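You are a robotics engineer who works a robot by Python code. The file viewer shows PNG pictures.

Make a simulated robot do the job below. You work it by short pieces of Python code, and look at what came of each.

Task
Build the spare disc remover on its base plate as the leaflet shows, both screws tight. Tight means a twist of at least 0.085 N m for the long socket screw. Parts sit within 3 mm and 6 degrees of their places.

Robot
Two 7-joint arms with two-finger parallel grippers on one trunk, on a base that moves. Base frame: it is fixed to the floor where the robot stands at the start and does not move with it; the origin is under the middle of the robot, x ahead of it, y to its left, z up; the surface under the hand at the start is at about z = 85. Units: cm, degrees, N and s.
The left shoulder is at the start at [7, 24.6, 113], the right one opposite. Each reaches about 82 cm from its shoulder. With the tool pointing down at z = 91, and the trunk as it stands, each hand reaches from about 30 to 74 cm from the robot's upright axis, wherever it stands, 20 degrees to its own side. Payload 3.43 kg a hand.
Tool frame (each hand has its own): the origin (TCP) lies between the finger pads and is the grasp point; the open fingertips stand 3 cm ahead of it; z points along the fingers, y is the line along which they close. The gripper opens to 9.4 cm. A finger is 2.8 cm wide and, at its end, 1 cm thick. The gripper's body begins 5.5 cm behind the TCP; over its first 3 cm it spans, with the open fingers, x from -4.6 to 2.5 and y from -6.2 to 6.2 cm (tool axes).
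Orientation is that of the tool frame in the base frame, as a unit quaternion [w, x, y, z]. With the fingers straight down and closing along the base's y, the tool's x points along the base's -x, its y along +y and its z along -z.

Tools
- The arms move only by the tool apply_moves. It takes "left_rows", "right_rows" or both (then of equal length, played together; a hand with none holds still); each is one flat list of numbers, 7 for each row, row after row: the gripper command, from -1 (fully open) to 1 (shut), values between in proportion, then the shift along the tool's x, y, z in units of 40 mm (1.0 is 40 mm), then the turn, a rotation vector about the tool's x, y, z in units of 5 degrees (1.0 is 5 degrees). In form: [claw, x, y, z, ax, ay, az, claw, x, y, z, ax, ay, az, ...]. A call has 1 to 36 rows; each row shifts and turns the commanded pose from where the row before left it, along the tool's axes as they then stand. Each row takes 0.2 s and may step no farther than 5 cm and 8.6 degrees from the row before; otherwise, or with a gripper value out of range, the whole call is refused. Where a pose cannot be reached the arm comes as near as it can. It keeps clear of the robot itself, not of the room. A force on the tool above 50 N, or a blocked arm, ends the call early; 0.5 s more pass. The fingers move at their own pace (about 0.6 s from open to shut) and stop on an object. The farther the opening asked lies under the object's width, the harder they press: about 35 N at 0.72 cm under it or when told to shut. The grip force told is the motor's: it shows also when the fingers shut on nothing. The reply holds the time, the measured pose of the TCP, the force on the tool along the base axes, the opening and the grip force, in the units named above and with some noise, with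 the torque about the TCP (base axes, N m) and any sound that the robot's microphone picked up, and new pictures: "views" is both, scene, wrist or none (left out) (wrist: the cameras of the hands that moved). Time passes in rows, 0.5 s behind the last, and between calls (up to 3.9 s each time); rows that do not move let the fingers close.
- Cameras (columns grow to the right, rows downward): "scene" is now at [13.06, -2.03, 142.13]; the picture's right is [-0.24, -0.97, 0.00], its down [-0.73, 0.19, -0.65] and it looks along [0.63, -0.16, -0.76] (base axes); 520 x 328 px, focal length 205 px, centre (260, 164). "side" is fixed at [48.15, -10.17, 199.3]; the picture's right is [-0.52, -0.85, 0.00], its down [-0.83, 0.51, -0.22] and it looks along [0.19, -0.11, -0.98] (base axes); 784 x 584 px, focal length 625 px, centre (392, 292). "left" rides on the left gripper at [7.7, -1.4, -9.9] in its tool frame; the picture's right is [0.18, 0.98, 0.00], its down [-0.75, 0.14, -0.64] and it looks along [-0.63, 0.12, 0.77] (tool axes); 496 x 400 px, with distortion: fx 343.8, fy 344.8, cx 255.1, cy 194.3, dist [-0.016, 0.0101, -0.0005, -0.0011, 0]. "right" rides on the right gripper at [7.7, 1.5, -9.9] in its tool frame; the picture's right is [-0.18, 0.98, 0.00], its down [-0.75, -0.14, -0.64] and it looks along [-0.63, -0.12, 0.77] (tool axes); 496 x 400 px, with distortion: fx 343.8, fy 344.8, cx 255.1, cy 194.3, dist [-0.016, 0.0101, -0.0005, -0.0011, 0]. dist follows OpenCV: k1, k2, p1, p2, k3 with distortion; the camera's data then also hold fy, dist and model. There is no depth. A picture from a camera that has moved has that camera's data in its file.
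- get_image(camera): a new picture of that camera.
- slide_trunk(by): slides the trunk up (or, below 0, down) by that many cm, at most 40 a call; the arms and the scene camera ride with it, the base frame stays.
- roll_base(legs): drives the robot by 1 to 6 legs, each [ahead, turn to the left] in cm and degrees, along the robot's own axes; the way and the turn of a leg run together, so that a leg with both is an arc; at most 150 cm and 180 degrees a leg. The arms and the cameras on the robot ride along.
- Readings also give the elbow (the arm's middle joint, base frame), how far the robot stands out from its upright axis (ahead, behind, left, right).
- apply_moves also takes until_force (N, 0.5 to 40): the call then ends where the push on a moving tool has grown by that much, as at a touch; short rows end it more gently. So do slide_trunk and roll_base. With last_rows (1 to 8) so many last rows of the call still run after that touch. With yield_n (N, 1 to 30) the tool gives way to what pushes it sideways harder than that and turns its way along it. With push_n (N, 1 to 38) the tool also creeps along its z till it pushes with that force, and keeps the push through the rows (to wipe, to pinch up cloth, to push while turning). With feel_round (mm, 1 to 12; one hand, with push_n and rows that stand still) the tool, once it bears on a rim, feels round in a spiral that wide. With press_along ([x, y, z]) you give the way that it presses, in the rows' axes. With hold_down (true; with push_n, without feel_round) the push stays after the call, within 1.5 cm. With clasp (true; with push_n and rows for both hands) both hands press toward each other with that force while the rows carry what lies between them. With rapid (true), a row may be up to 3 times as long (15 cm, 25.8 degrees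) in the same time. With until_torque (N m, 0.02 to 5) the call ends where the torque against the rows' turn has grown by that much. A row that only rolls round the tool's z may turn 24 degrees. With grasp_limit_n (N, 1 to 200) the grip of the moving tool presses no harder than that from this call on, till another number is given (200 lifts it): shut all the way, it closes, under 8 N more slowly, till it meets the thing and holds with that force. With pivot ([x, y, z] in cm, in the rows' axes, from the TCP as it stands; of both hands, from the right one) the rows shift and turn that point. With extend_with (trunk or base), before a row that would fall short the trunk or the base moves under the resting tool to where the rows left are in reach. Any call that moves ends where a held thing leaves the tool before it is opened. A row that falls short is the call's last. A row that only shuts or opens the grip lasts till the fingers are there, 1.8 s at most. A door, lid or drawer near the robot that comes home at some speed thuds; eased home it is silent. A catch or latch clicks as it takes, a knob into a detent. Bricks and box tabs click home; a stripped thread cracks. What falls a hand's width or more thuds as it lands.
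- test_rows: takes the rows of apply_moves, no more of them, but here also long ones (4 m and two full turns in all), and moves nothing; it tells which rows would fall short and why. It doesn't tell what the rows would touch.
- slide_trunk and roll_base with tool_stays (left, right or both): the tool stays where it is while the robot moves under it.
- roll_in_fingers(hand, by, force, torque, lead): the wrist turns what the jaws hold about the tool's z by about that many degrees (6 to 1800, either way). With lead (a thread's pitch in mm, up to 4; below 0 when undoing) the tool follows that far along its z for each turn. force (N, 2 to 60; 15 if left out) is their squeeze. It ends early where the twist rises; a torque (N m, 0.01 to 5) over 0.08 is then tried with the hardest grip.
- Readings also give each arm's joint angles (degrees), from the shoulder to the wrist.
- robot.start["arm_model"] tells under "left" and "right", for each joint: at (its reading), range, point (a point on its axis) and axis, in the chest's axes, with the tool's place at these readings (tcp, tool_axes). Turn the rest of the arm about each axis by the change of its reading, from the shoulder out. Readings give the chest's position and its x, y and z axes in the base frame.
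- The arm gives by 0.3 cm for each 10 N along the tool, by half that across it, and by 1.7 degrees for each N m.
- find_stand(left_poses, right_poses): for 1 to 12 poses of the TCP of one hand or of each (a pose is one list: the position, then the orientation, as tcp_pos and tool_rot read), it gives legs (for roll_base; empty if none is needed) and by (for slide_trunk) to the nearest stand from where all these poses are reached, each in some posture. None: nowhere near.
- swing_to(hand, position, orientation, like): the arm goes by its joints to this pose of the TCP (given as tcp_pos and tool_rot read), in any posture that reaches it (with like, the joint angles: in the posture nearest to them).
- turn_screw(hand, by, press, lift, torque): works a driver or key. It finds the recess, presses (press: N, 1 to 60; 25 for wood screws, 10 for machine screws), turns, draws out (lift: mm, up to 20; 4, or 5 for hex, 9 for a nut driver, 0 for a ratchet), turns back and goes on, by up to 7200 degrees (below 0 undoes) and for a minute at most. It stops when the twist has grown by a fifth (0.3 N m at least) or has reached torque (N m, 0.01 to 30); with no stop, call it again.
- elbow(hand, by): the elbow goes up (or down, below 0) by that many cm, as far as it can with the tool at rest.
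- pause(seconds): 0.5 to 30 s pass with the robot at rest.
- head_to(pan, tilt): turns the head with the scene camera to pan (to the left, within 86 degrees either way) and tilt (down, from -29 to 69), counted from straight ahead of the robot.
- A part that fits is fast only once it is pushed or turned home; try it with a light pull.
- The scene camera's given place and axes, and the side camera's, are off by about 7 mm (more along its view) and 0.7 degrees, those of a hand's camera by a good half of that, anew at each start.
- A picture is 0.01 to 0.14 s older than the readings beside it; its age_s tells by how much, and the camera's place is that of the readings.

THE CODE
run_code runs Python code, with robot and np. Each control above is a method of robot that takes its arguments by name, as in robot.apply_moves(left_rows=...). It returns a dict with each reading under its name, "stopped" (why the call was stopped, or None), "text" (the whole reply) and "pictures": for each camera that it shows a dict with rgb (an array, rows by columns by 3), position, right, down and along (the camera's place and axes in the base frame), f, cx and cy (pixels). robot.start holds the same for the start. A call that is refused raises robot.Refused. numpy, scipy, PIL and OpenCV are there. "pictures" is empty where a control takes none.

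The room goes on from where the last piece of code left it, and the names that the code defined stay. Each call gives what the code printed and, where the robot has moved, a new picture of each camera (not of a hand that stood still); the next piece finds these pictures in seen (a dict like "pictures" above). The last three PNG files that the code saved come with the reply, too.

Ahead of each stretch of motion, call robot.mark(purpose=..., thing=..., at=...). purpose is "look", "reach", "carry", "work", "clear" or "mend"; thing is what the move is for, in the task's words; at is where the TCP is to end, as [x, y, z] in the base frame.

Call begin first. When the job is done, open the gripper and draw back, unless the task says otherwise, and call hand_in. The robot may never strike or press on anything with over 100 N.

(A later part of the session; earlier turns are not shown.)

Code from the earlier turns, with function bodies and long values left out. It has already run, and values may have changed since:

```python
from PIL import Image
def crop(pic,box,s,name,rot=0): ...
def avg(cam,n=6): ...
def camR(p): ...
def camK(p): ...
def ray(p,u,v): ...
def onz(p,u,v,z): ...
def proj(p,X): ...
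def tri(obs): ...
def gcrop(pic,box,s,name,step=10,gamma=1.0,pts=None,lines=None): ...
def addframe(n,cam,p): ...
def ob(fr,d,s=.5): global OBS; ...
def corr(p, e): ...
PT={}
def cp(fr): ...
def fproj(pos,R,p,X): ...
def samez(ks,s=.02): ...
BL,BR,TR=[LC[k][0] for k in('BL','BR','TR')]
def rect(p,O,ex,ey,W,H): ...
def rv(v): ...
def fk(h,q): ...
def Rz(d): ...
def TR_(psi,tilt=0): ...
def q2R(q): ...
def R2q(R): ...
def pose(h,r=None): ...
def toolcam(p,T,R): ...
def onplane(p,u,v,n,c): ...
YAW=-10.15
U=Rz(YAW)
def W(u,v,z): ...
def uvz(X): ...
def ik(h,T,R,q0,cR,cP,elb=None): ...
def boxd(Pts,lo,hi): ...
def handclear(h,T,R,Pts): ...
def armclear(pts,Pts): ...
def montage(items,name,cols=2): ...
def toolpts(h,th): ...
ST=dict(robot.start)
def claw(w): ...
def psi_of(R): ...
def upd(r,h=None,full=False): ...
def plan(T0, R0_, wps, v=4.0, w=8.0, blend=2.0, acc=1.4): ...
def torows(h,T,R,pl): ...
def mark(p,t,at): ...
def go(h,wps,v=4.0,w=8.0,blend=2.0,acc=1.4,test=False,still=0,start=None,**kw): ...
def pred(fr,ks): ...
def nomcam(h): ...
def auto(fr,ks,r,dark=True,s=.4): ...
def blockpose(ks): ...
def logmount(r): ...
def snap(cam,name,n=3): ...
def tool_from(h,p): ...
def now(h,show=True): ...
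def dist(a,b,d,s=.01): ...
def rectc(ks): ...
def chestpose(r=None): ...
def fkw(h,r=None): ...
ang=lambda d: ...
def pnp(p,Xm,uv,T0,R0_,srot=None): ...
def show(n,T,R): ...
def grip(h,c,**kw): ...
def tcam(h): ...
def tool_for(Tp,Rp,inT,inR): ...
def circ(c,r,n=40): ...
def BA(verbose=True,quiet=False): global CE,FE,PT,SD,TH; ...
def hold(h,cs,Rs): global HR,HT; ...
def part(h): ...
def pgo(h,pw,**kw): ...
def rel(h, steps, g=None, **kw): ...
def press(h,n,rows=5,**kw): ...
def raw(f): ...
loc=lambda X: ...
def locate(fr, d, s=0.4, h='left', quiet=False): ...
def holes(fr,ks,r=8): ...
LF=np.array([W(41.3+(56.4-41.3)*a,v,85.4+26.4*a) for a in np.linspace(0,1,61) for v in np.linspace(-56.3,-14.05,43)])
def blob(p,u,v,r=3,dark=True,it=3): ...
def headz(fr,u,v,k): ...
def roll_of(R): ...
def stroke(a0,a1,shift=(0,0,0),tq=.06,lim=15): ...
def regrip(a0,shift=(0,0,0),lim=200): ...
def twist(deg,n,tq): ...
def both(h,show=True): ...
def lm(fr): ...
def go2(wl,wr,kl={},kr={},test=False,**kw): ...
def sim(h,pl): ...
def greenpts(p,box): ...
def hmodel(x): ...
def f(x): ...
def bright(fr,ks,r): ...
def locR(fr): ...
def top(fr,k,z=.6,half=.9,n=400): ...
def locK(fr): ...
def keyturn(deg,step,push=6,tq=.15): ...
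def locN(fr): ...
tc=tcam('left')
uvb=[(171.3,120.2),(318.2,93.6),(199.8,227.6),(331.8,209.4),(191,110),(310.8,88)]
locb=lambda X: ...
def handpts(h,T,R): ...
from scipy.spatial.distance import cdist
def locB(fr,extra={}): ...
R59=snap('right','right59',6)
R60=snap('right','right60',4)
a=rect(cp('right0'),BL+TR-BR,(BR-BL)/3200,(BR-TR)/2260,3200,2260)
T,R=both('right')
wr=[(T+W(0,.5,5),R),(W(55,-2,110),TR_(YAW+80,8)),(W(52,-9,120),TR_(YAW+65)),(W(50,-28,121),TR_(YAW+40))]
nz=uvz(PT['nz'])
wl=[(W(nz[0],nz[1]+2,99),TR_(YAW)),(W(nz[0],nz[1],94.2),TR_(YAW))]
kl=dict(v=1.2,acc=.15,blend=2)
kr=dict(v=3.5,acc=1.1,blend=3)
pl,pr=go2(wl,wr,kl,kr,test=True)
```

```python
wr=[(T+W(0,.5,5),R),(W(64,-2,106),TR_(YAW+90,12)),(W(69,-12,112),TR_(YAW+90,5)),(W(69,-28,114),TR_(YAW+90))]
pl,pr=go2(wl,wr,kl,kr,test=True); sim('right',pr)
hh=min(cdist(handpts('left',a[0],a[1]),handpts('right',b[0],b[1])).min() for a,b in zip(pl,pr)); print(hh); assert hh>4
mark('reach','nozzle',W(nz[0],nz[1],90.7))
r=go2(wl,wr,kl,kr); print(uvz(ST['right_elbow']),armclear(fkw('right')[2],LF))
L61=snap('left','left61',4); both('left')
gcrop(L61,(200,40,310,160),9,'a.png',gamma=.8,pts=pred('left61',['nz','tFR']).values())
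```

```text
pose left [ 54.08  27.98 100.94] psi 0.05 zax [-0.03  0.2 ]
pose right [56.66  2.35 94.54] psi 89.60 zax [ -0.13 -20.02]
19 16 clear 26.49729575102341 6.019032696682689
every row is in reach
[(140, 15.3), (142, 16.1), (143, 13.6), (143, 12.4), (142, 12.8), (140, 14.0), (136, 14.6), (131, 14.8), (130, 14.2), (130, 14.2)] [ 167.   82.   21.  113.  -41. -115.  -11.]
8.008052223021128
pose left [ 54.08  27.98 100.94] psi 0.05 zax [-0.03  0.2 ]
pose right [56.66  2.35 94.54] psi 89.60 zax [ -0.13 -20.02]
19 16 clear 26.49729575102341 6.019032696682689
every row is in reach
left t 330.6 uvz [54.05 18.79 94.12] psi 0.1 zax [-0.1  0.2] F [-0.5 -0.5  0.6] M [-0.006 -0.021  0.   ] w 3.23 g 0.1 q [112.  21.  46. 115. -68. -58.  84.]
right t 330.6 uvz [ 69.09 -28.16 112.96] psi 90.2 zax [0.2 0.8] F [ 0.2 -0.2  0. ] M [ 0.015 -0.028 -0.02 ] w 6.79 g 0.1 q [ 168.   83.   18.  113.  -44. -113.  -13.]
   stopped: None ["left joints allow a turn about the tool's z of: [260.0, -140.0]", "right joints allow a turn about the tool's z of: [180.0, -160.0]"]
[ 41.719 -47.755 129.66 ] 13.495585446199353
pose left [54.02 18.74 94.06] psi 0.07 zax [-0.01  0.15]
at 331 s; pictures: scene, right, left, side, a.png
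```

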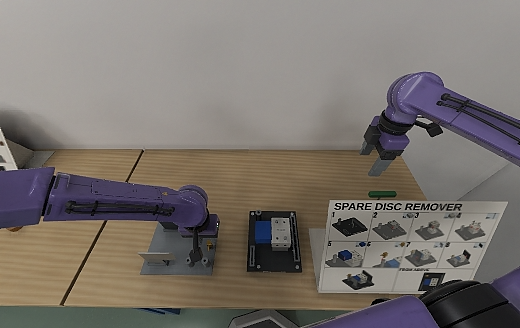

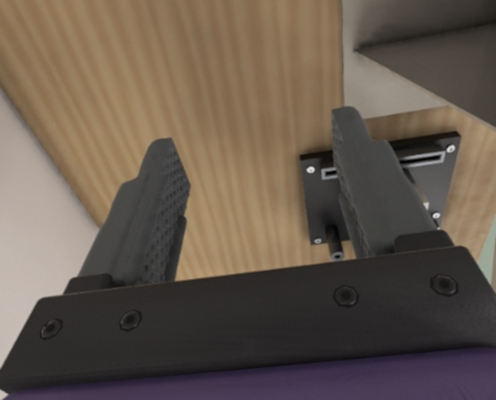

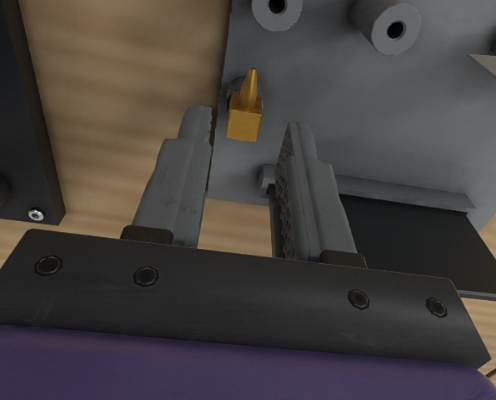

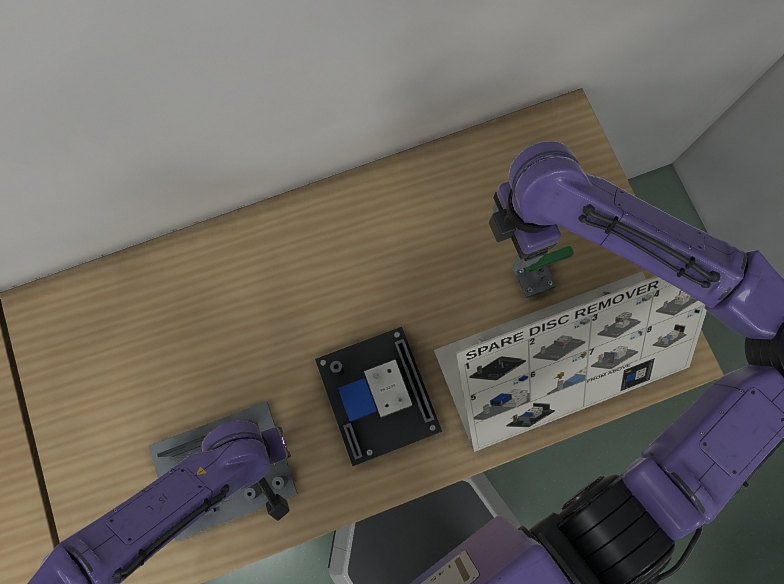

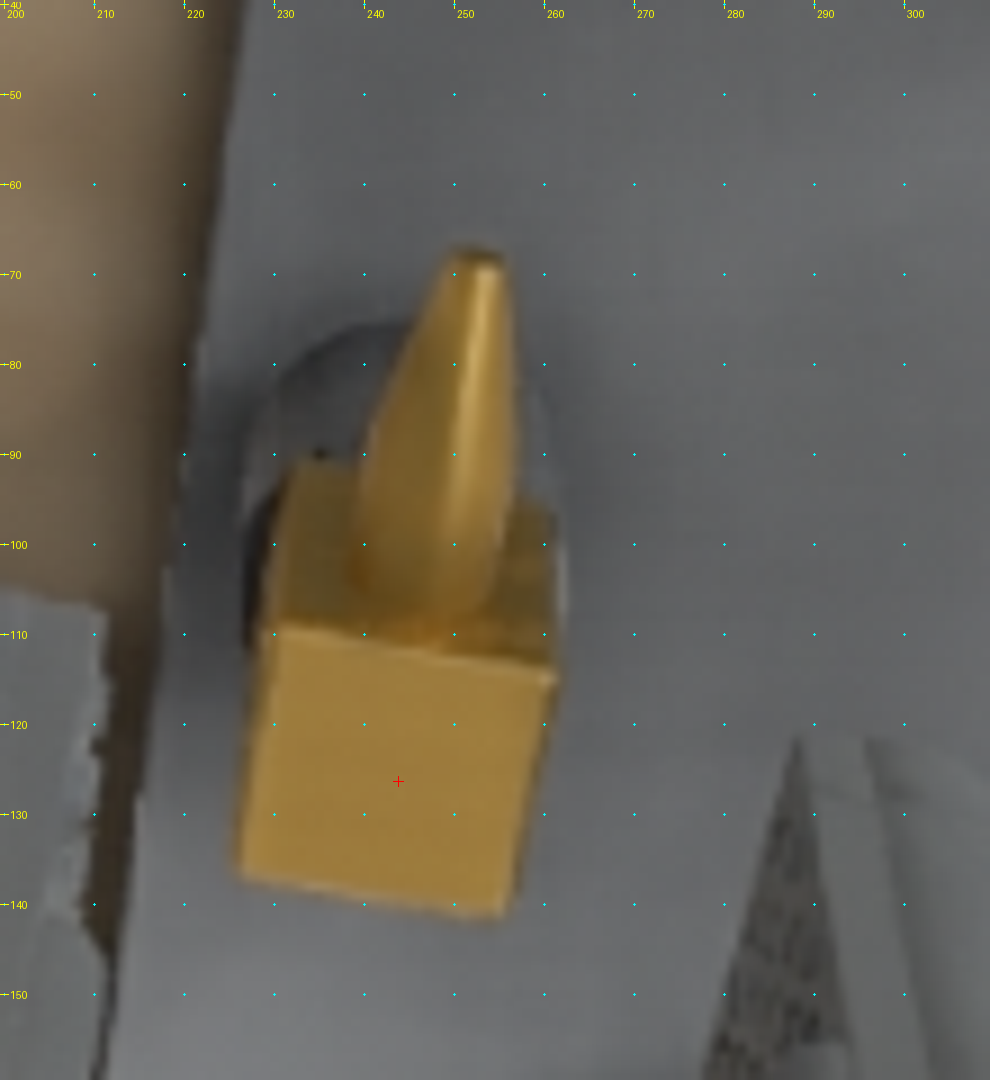

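```python
p=raw('left61'); z=PT['nz'][2]; cs=np.array([onz(p,u,v,z) for u,v in[(228.8,108.5),(262.2,113.8),(256.2,142),(225.3,137.2)]]); c=cs.mean(0)
print(np.round((cs-c)@U,2),uvz(c),uvz(PT['nz']))
print('bottom',[uvz(onplane(p,u,v,U[:,0],uvz(c)[0]-.8)-c) for u,v in[(231.8,90.3),(261.3,96)]])
T,R=now('left'); d=uvz(c+[0,0,1.25]-T); print(d)
r=rel('left',[(d[0]*.7,d[1]*.7,d[2]*.25,1),(0,0,d[2]*.6,2),(0,0,d[2]*.15,1)],g=claw(2.8))
r=grip('left',1)
L62=snap('left','left62',4); both('left')
gcrop(L62,(200,60,310,190),8,'a.png',gamma=.8,pts=pred('left62',['nz','tFR']).values())
```

```text
[[-0.78 -0.82  0.  ]
 [-0.8   0.79  0.  ]
 [ 0.78  0.8   0.  ]
 [ 0.79 -0.77  0.  ]] [54.077 18.612 89.452] [54.1   18.647 89.452]
bottom [array([-0.8  , -0.77 , -2.029]), array([-0.8  ,  0.785, -1.977])]
now left [53.99 18.69 94.01] psi 0.10 zax [0.12 0.09]
[ 0.087 -0.082 -3.305]
left t 331.9 uvz [54.05 18.64 90.82] psi 0.1 zax [-0.1  0.2] F [-1.   0.   0.5] M [-0.018 -0.013  0.   ] w 2.79 g 0.0 q [108.  19.  44. 112. -72. -56.  84.]
   stopped: None ["left joints allow a turn about the tool's z of: [260.0, -140.0]"]
left t 332.4 uvz [54.06 18.64 90.81] psi 0.1 zax [-0.1  0.2] F [ 0.7 -0.4  0.7] M [-0.006 -0.021 -0.02 ] w 1.48 g 34.9 q [107.  19.  44. 112. -72. -56.  84.]
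   stopped: None ["left joints allow a turn about the tool's z of: [260.0, -140.0]"]
pose left [54.09 18.62 90.76] psi 0.03 zax [-0.07  0.19]
at 332 s; pictures: scene, left, side, a.png
```

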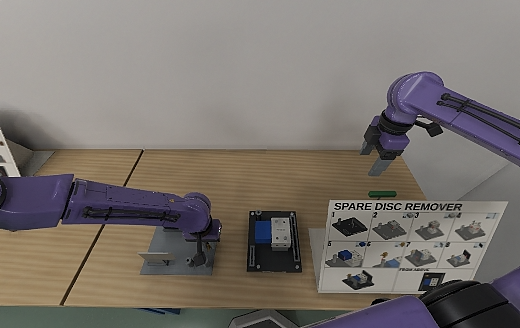

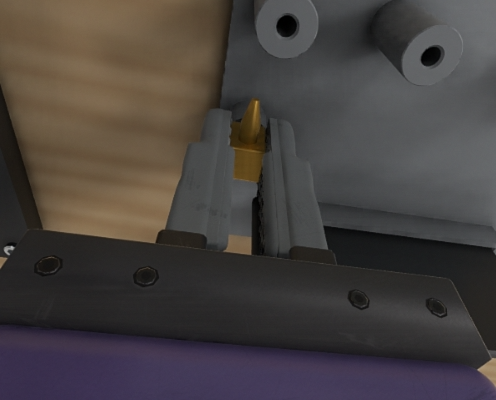

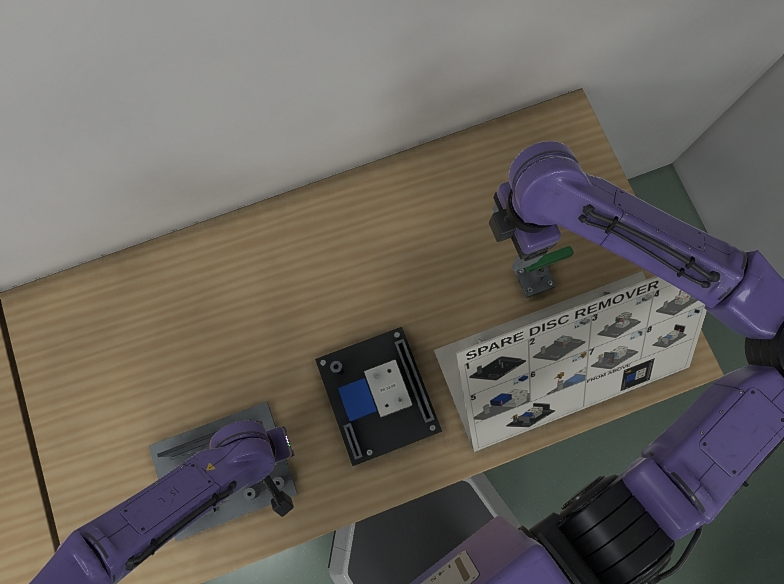

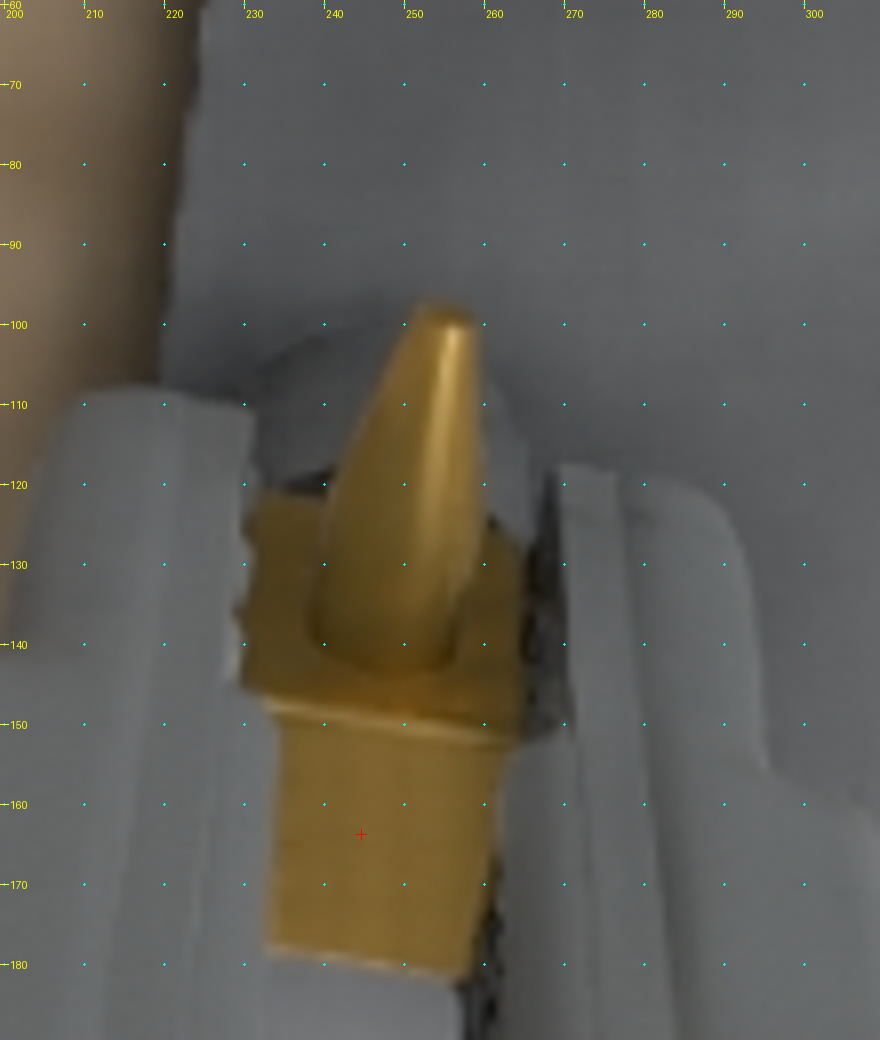

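```python
T,R=both('left'); ntop=onz(tc,244.8,164.6,1.33); print(ntop)
ntip=np.r_[ntop[:2],4.7]; Rh=TR_(YAW-90.1); Th=PT['post']+[0,0,1.6]-Rh@ntip
wp=[(T+[0,0,5],R),(T+W(1,-3,10),TR_(YAW-10)),(Th+W(-.5,1.5,2.2),Rh),(Th,Rh)]
kw=dict(start=(T,R),v=3,acc=.7,blend=1.8,still=1,w=8.4)
mark('carry','nozzle',Th-[0,0,3])
r=go('left',wp,views='none',**kw)
L63=snap('left','left63',4); both('left')
gcrop(L63,(190,40,380,190),6.5,'a.png',gamma=.8,pts=pred('left63',['post','sFL','pFL']).values(),lines=[proj(cp('left63'),circ(PT['post'],1.05))])
```

```text
pose left [54.09 18.62 90.76] psi 0.03 zax [-0.07  0.19]
[-0.08   0.054  1.33 ]
left t 336.5 uvz [63.32  3.42 98.3 ] psi -90.2 zax [ 0.3 -0.1] F [ 1.6  0.3 -1.2] M [ 0.004 -0.02  -0.01 ] w 1.48 g 35.2 q [ 95.  -0.  71.  81. -57. -85.  -1.]
   stopped: None ["left joints allow a turn about the tool's z of: [180.0, -200.0]"]
pose left [63.29  3.42 98.38] psi -90.13 zax [ 0.3  -0.12]
at 337 s; pictures: scene, left, side, a.png
```

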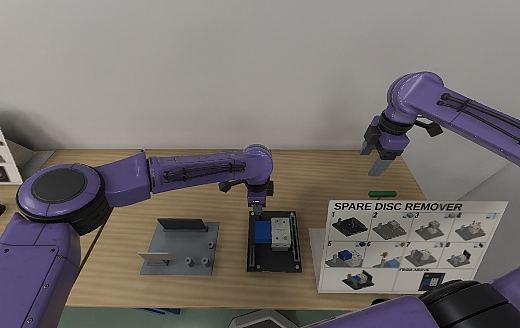

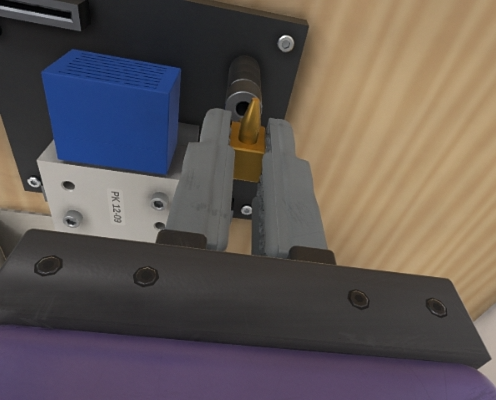

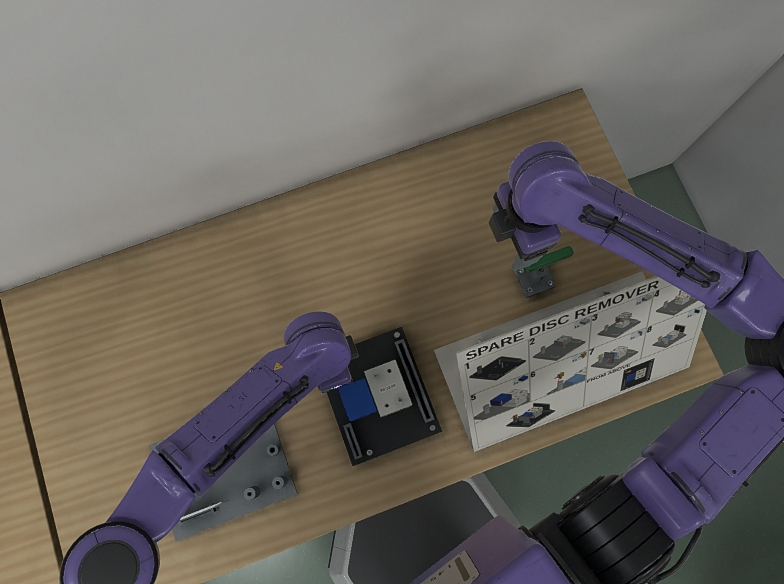

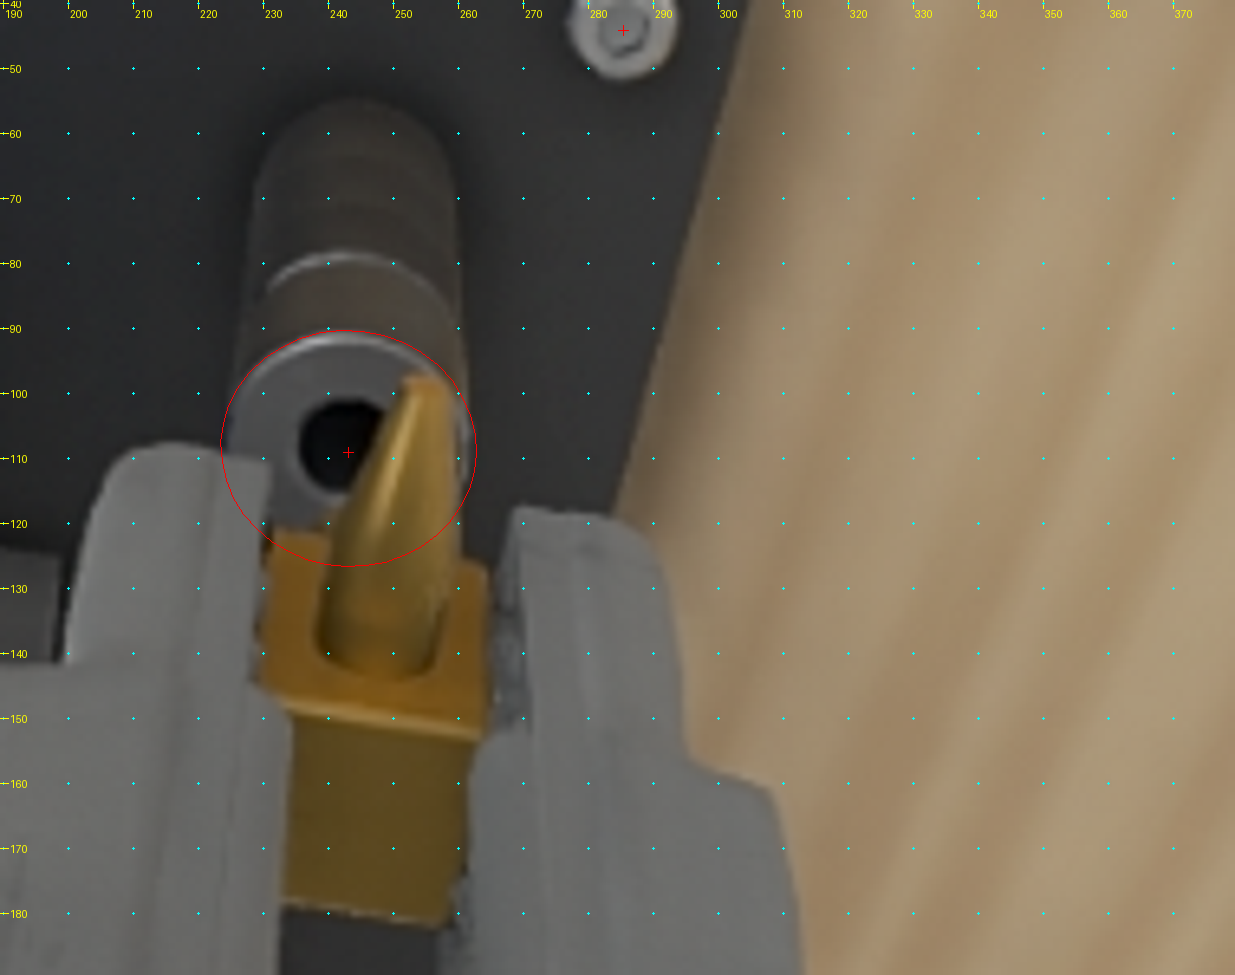

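```python
import inspect
print({k:np.round(uvz(v),2).tolist() if False else np.round(v,2).tolist() for k,v in PT.items()})
```

```text
{'pFL': [66.7, -5.26, 86.32], 'pFR': [63.69, -21.74, 86.32], 'pNR': [44.06, -18.18, 86.32], 'pNL': [47.03, -1.72, 86.31], 'sFL': [65.31, -6.17, 86.73], 'sNR': [45.5, -17.06, 86.73], 'sNL': [47.57, -5.44, 86.74], 'post': [62.76, -7.94, 91.95], 'pinF': [57.34, -15.32, 91.09], 'pinN': [52.66, -12.05, 91.09], 'hF': [57.77, -12.97, 86.32], 'hN': [52.24, -14.41, 86.32], 'lsF': [61.18, -19.74, 87.52], 'lsN': [47.29, -17.3, 87.78], 'ssF': [53.22, -4.41, 87.73], 'ssN': [48.19, -3.5, 87.75], 'spFR': [88.49, 12.93, 88.22], 'spFL': [88.05, 15.29, 88.22], 'spNR': [83.38, 11.98, 88.22], 'spNL': [82.94, 14.34, 88.22], 'cyFL': [87.3, -5.29, 88.53], 'cyFR': [87.0, -7.67, 88.54], 'cyNL': [82.15, -4.63, 88.54], 'cyNR': [81.84, -7.01, 88.54], 'tFL': [68.57, 27.52, 85.35], 'tFR': [64.66, 5.98, 85.35], 'tNR': [47.95, 8.95, 85.35], 'tNL': [51.86, 30.54, 85.35], 'scR': [51.2, 10.21, 94.1], 'scL': [52.08, 15.12, 94.1], 'bkL': [64.88, 24.14, 93.83], 'bkR': [62.46, 10.44, 93.83], 'gyL': [54.61, 27.54, 95.1], 'gyR': [53.03, 18.15, 95.12], 'nz': [56.54, 8.82, 89.45], 's3NR': [92.26, 15.87, 88.22], 's3NL': [91.94, 18.25, 88.22], 'pinNb': [52.66, -12.05, 86.32], 's3FL': [97.09, 18.95, 88.22], 's3FR': [97.41, 16.57, 88.22], 's4FL': [57.77, -12.97, 89.69], 's4NR': [52.24, -14.4, 89.7], 'cFL': [57.78, -12.98, 93.33], 'cFR': [57.35, -15.34, 93.33], 'cNL': [52.66, -12.05, 93.32], 'cNR': [52.23, -14.41, 93.32], 'sFR': [62.79, -20.15, 86.73], 'rNL': [47.8, -2.74, 87.95], 'rNR': [47.55, -4.13, 87.95], 'rFL': [53.8, -3.78, 87.94], 'rFR': [53.54, -5.17, 87.95], 'lFL': [61.71, -18.99, 87.97], 'lFR': [61.4, -20.66, 87.97], 'lNR': [46.53, -18.04, 87.97], 'lNL': [46.84, -16.33, 87.97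], 'bFL': [59.24, -60.8, 88.66], 'bNL': [54.53, -60.3, 88.66], 'bNR': [53.91, -66.01, 88.66], 'bFR': [58.66, -66.51, 88.66], 'bNLb': [54.42, -59.89, 86.1], 'bFLb': [59.22, -60.68, 85.49], 'kFL': [61.32, -46.28, 86.4], 'kNL': [57.39, -45.56, 86.4], 'kNR': [56.67, -49.5, 86.4], 'kH': [59.06, -48.03, 97.83], 'kFR': [60.61, -50.21, 86.4], 'ccFL': [59.44, -11.66, 93.32], 'ccNL': [51.57, -10.22, 93.32]}
at 337 s; pictures: none, as the robot has not moved
```

```python
L64=snap('left','left64',4)
print(pred('left64',['sFL','sFR','sNL','sNR','post','pFL','rFL','rFR','lFL','lFR']))
T,R=both('left')
print('tip',uvz(T+R@ntip), 'post',uvz(PT['post']))
gcrop(L64,(0,0,496,400),2.2,'a.png',step=50,pts=list(pred('left64',['sFL','sFR','sNL','sNR','post','pFL','rFL','rFR','lFL','lFR']).values())+[proj(cp('left64'),T+R@ntip)[0]])
gcrop(L64,(190,50,310,170),8,'b.png',step=10,pts=list(pred('left64',['post']).values())+[proj(cp('left64'),T+R@ntip)[0]])
```

```text
{'sFL': array([285.388,  44.135]), 'sFR': array([246.708, 210.203]), 'sNL': array([-9.259, 30.168]), 'sNR': array([ 35.095, 182.503]), 'post': array([243.174, 109.151]), 'pFL': array([308.472,  26.61 ]), 'rFL': array([78.37 ,  4.413]), 'rFR': array([81.73 , 31.771]), 'lFL': array([233.453, 210.208]), 'lFR': array([230.486, 224.314])}
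pose left [63.29  3.42 98.38] psi -90.13 zax [ 0.3  -0.12]
tip [63.368  3.335 93.681] post [63.176  3.246 91.948]
at 337 s; pictures: a.png, b.png
```

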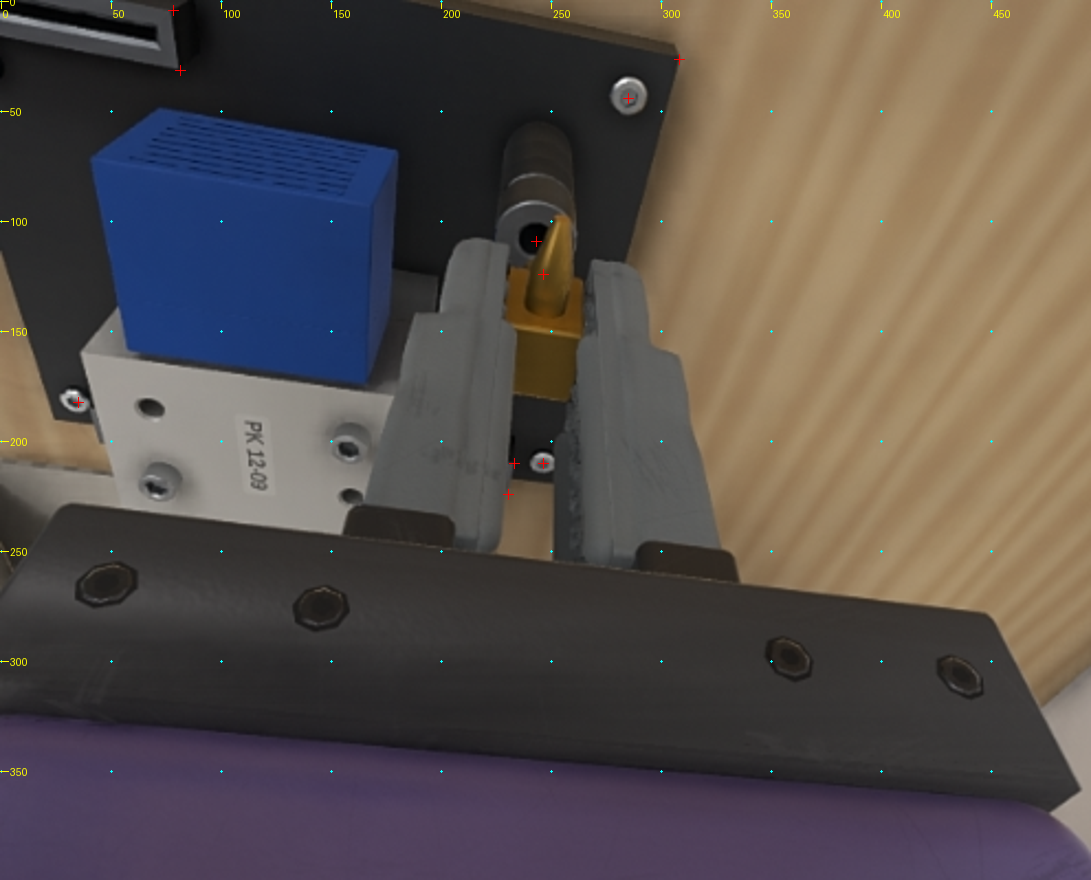

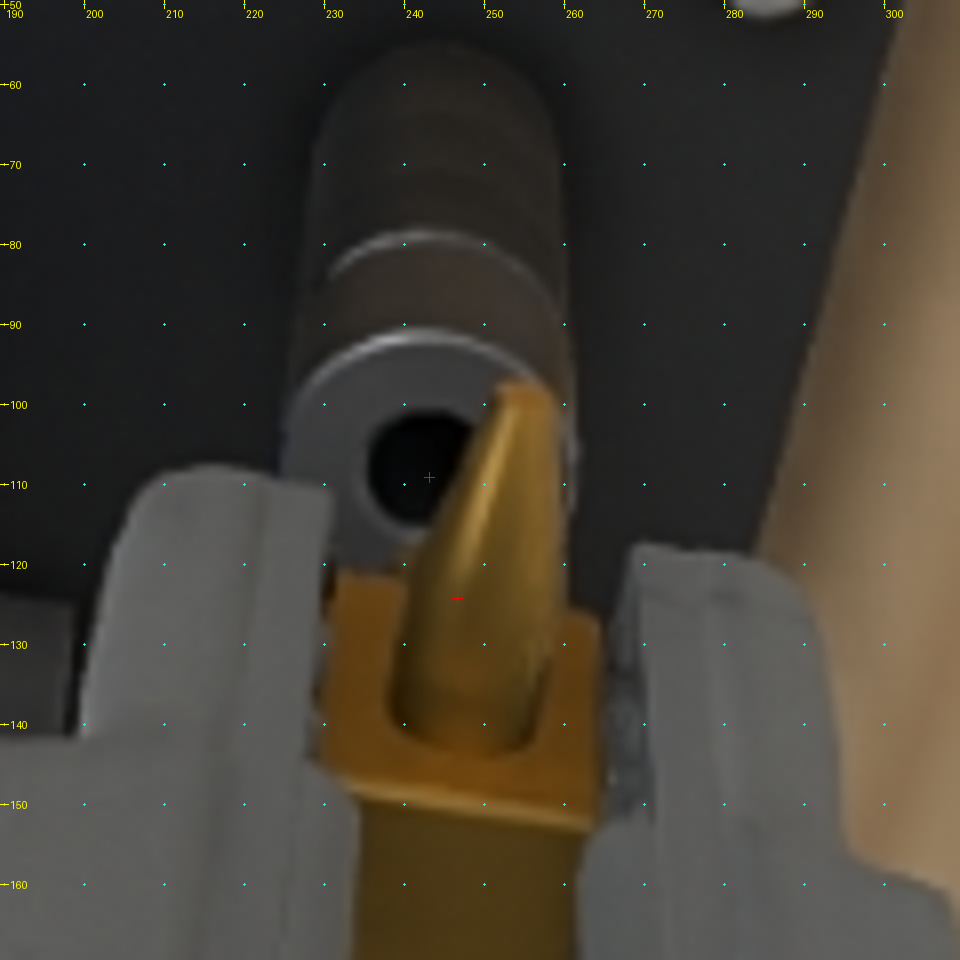

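```python
d=bright('left64',['sFL'],12); d.update(bright('left64',['sFR'],7)); d['post']=np.array([242.8,108.3])
print(d)
T,R=locate('left64',d)
e=uvz(PT['post'])-uvz(T+R@ntip); print(e)
mark('carry','brass nozzle',W(63.1,3.33,95.3))
r=rel('left',[(e[0]*.6,e[1]*.6,-1.1,3)])
L65=snap('left','left65',4)
print(pred('left65',['sFL','sFR','sNL','sNR','post']))
T,R=both('left'); print('tip',uvz(T+R@ntip))
gcrop(L65,(0,0,496,400),2.2,'a.png',step=50,pts=list(pred('left65',['sFL','sFR','sNL','sNR','post','pFL','rFL','rFR','lFL','lFR']).values())+[proj(cp('left65'),T+R@ntip)[0]])
gcrop(L65,(190,50,310,170),8,'b.png',step=10,pts=list(pred('left65',['post']).values())+[proj(cp('left65'),T+R@ntip)[0]])
```

```text
{'sFL': array([285.505,  40.487]), 'sFR': array([246.473, 209.364]), 'post': array([242.8, 108.3])}
located [63.298  3.292 98.357] psi -90.16 zax [ 0.32 -0.26] rms 0.65
[-0.201  0.056 -1.71 ]
left t 337.5 uvz [63.18  3.46 97.34] psi -90.1 zax [ 0.3 -0.2] F [-0.7  0.1 -0.8] M [-0.002  0.01   0.01 ] w 1.48 g 35.2 q [ 94.  -1.  70.  81. -58. -84.  -1.]
   stopped: None ["left joints allow a turn about the tool's z of: [180.0, -200.0]"]
{'sFL': array([289.727,  47.649]), 'sFR': array([247.903, 217.888]), 'sNL': array([-19.403,  31.885]), 'sNR': array([ 28.931, 189.111]), 'post': array([245.694, 116.675])}
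pose left [63.16  3.36 97.34] psi -90.00 zax [ 0.24 -0.19]
tip [63.236  3.264 92.638]
at 337 s; pictures: scene, left, side, a.png, b.png
```

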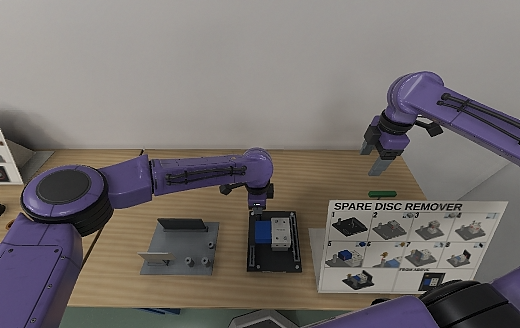

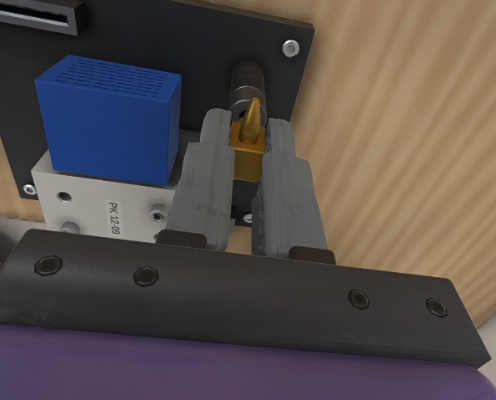

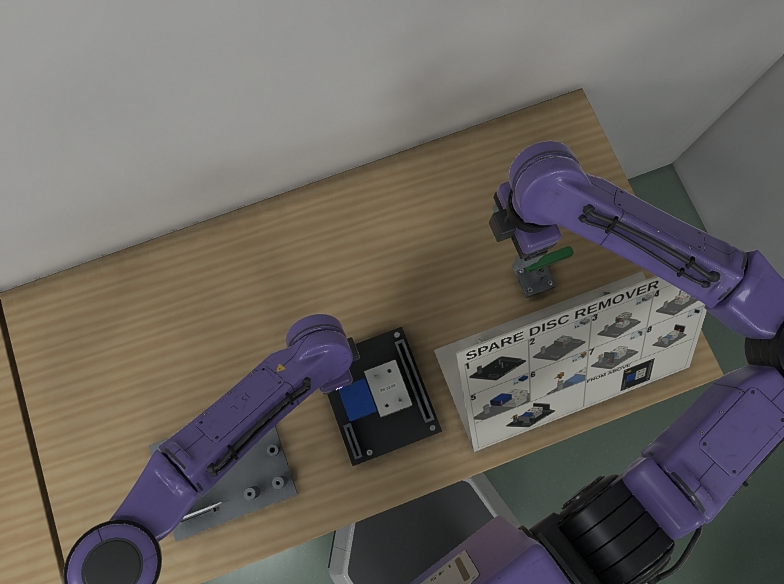

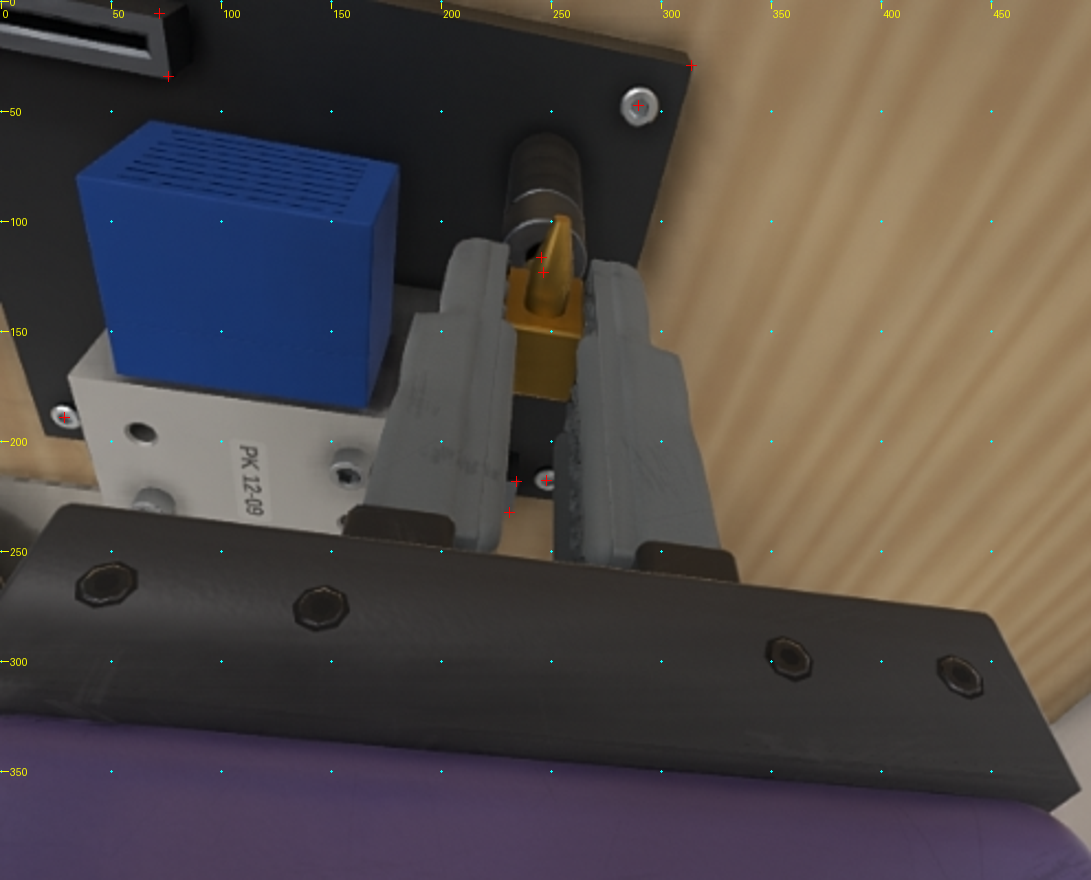

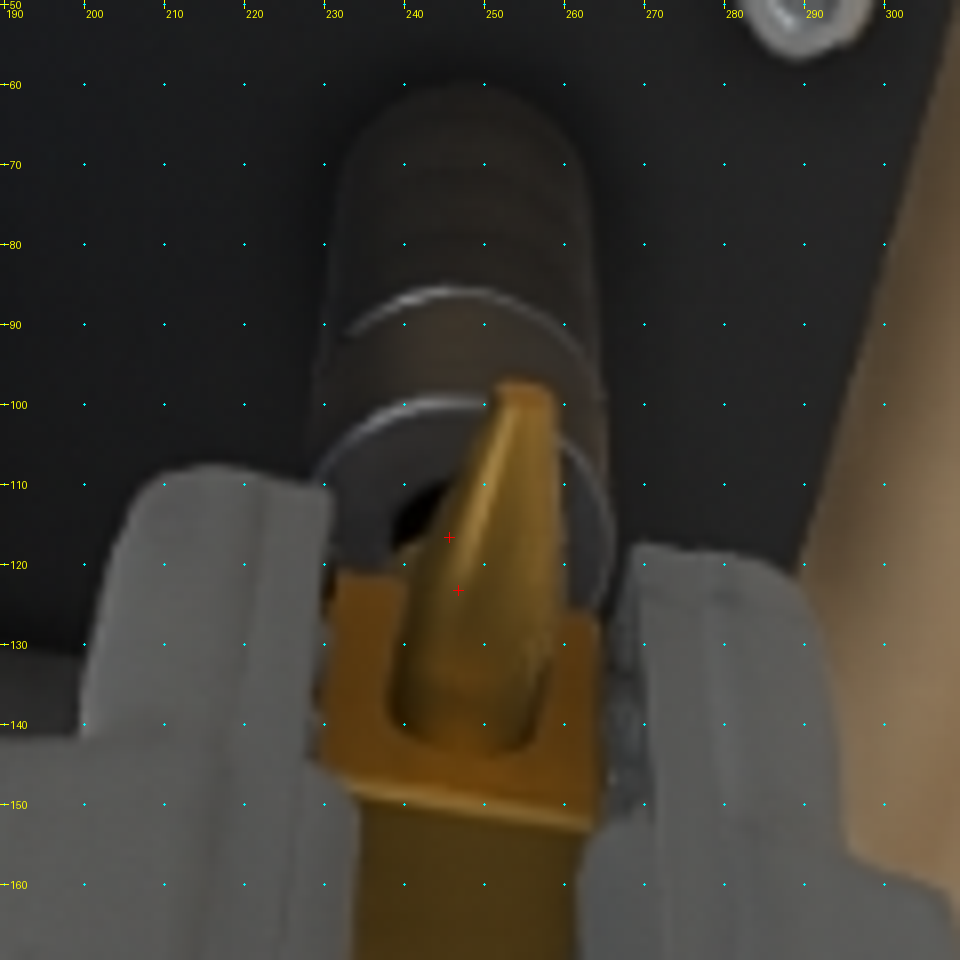

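```python
d={'sFL':np.array([289.8,47.8]),'sNR':np.array([29.3,188.8]),'sFR':np.array([247.6,217.5]),'post':np.array([246.6,117.4]),'pFL':np.array([313.6,29.5])}
T,R=locate('left65',d)
e=uvz(PT['post'])-uvz(T+R@ntip); print(e)
r=rel('left',[(e[0]*.7,e[1]*.7,-0.4,2),(0,0,-1.9,14)],until_force=6,views='wrist')
print(r['text'][:600])
```

```text
located [63.121  3.295 97.374] psi -89.89 zax [ 0.27 -0.21] rms 0.33
[-0.021  0.049 -0.727]
left t 339.6 uvz [63.15  3.41 96.64] psi -90.1 zax [ 0.7 -0.3] F [ 1.6 -1.5 -0.5] M [-0.048 -0.13   0.01 ] w 1.48 g 34.9 q [ 94.  -1.  69.  81. -60. -82.  -1.]
   stopped: stopped in row 8 (left hand): the force on the tool changed by as much as was asked; the commanded pose now lies on the row's line, as far along as the tool got ["left joints allow a turn about the tool's z of: [180.0, -200.0]", "stopped in row 8 (left hand): the force on the tool changed by as much as was asked; the commanded pose now lies on the row's line, as far along as the tool got"]
time_s: 339.6
left_tcp_pos: [62.76, -7.77, 96.64]
left_tool_rot: [0.006, 0.767, 0.641, 0.002]
left_force: [1.3, -1.8, -0.5]
left_torque: [-0.07, -0.12, 0.01]
left_gripper_width: 1.48
left_grip_force: 34.9
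left_joint angles: [94.1, -0.7, 69.1, 81.4, -59.5, -82.2, -1.2]
left_elbow: [51.58, 21.83, 126.69]
right_tcp_pos: [63.15, -39.93, 112.96]
right_tool_rot: [0.007, -0.643, 0.765, 0.003]
right_force: [-0.1, -0.5, -0.1]
right_torque: [-0.01, 0.05, -0.03]
right_gripper_width: 6.79
right_grip_force: 0.0
right_joint angles: [168.3, 82.8, 18.3, 113.2, -43.5, -113.0, -12.9]
right_elbow: [32.64, -54.56
at 340 s; pictures: scene, left, side
```

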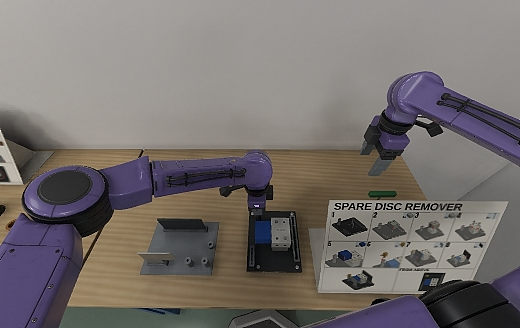

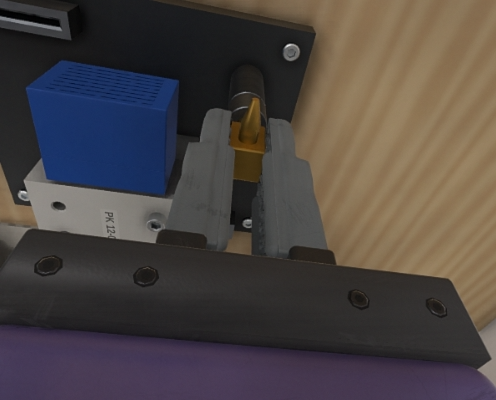

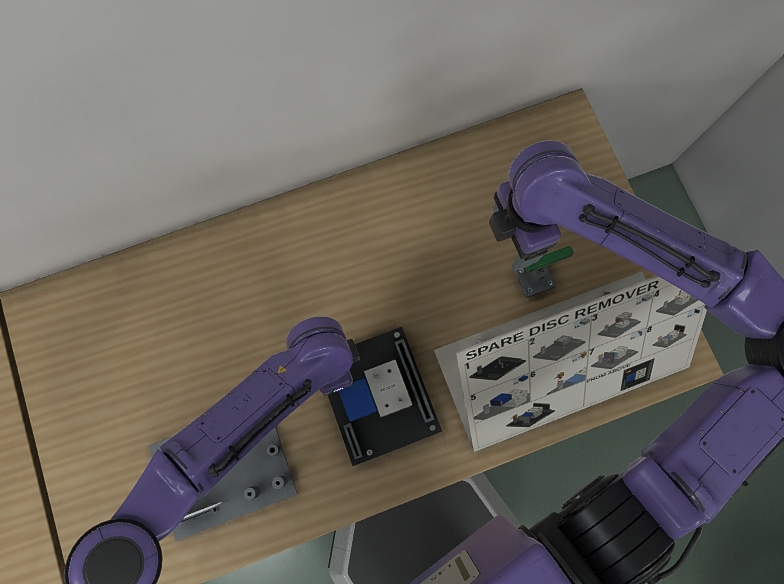

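```python
mark('work','brass nozzle',W(63.2,3.35,95.3))
r=rel('left',[(0.06,-0.04,-0.05,1),(0,0,-1.7,12)],until_force=9,views='wrist')
```

```text
left t 342.5 uvz [63.18  3.32 95.74] psi -90.1 zax [ 0.2 -0.3] F [ 1.5 -0.   0.4] M [ 0.008  0.012 -0.05 ] w 1.48 g 35.3 q [ 93.  -2.  68.  80. -59. -82.  -2.]
   stopped: stopped in row 12 (left hand): the force on the tool changed by as much as was asked; the commanded pose now lies on the row's line, as far along as the tool got ["left joints allow a turn about the tool's z of: [180.0, -200.0]", "stopped in row 12 (left hand): the force on the tool changed by as much as was asked; the commanded pose now lies on the row's line, as far along as the tool got"]
at 342 s; pictures: scene, left, side
```

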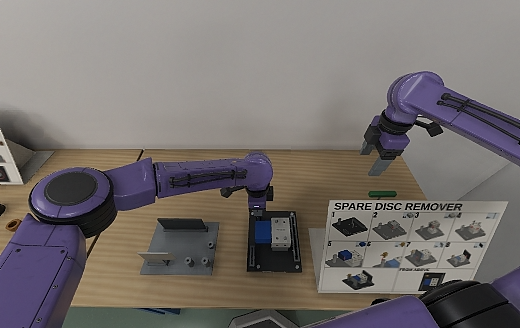

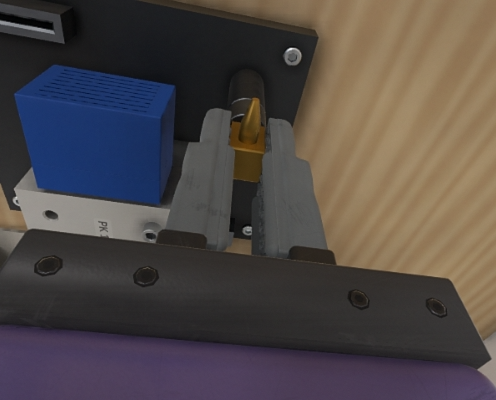

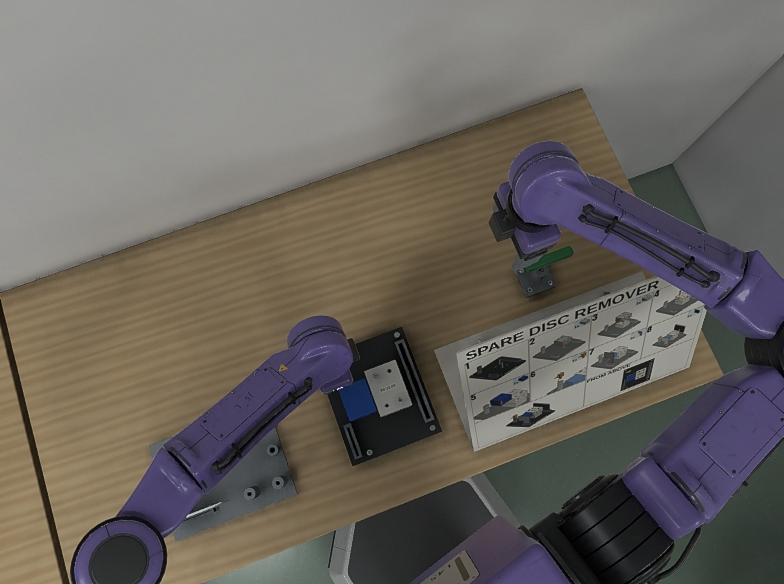

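```python
r=press('left',18,rows=7,views='wrist')
print([l for l in r['text'].split('\n') if 'sound' in l or 'click' in l or 'push' in l])
L66=snap('left','left66',3)
gcrop(L66,(190,50,310,200),7,'b.png',step=10,gamma=.7)
```

```text
left t 344.0 uvz [63.23  3.4  95.38] psi -90.0 zax [ 0.3 -0.4] F [ 0.4  1.2 16.8] M [ 0.047  0.079 -0.01 ] w 1.48 g 35.0 q [ 93.  -2.  68.  79. -60. -81.  -3.]
   stopped: None ["left joints allow a turn about the tool's z of: [180.0, -200.0]", 'heard: snap']
[]
at 344 s; pictures: scene, left, side, b.png
```

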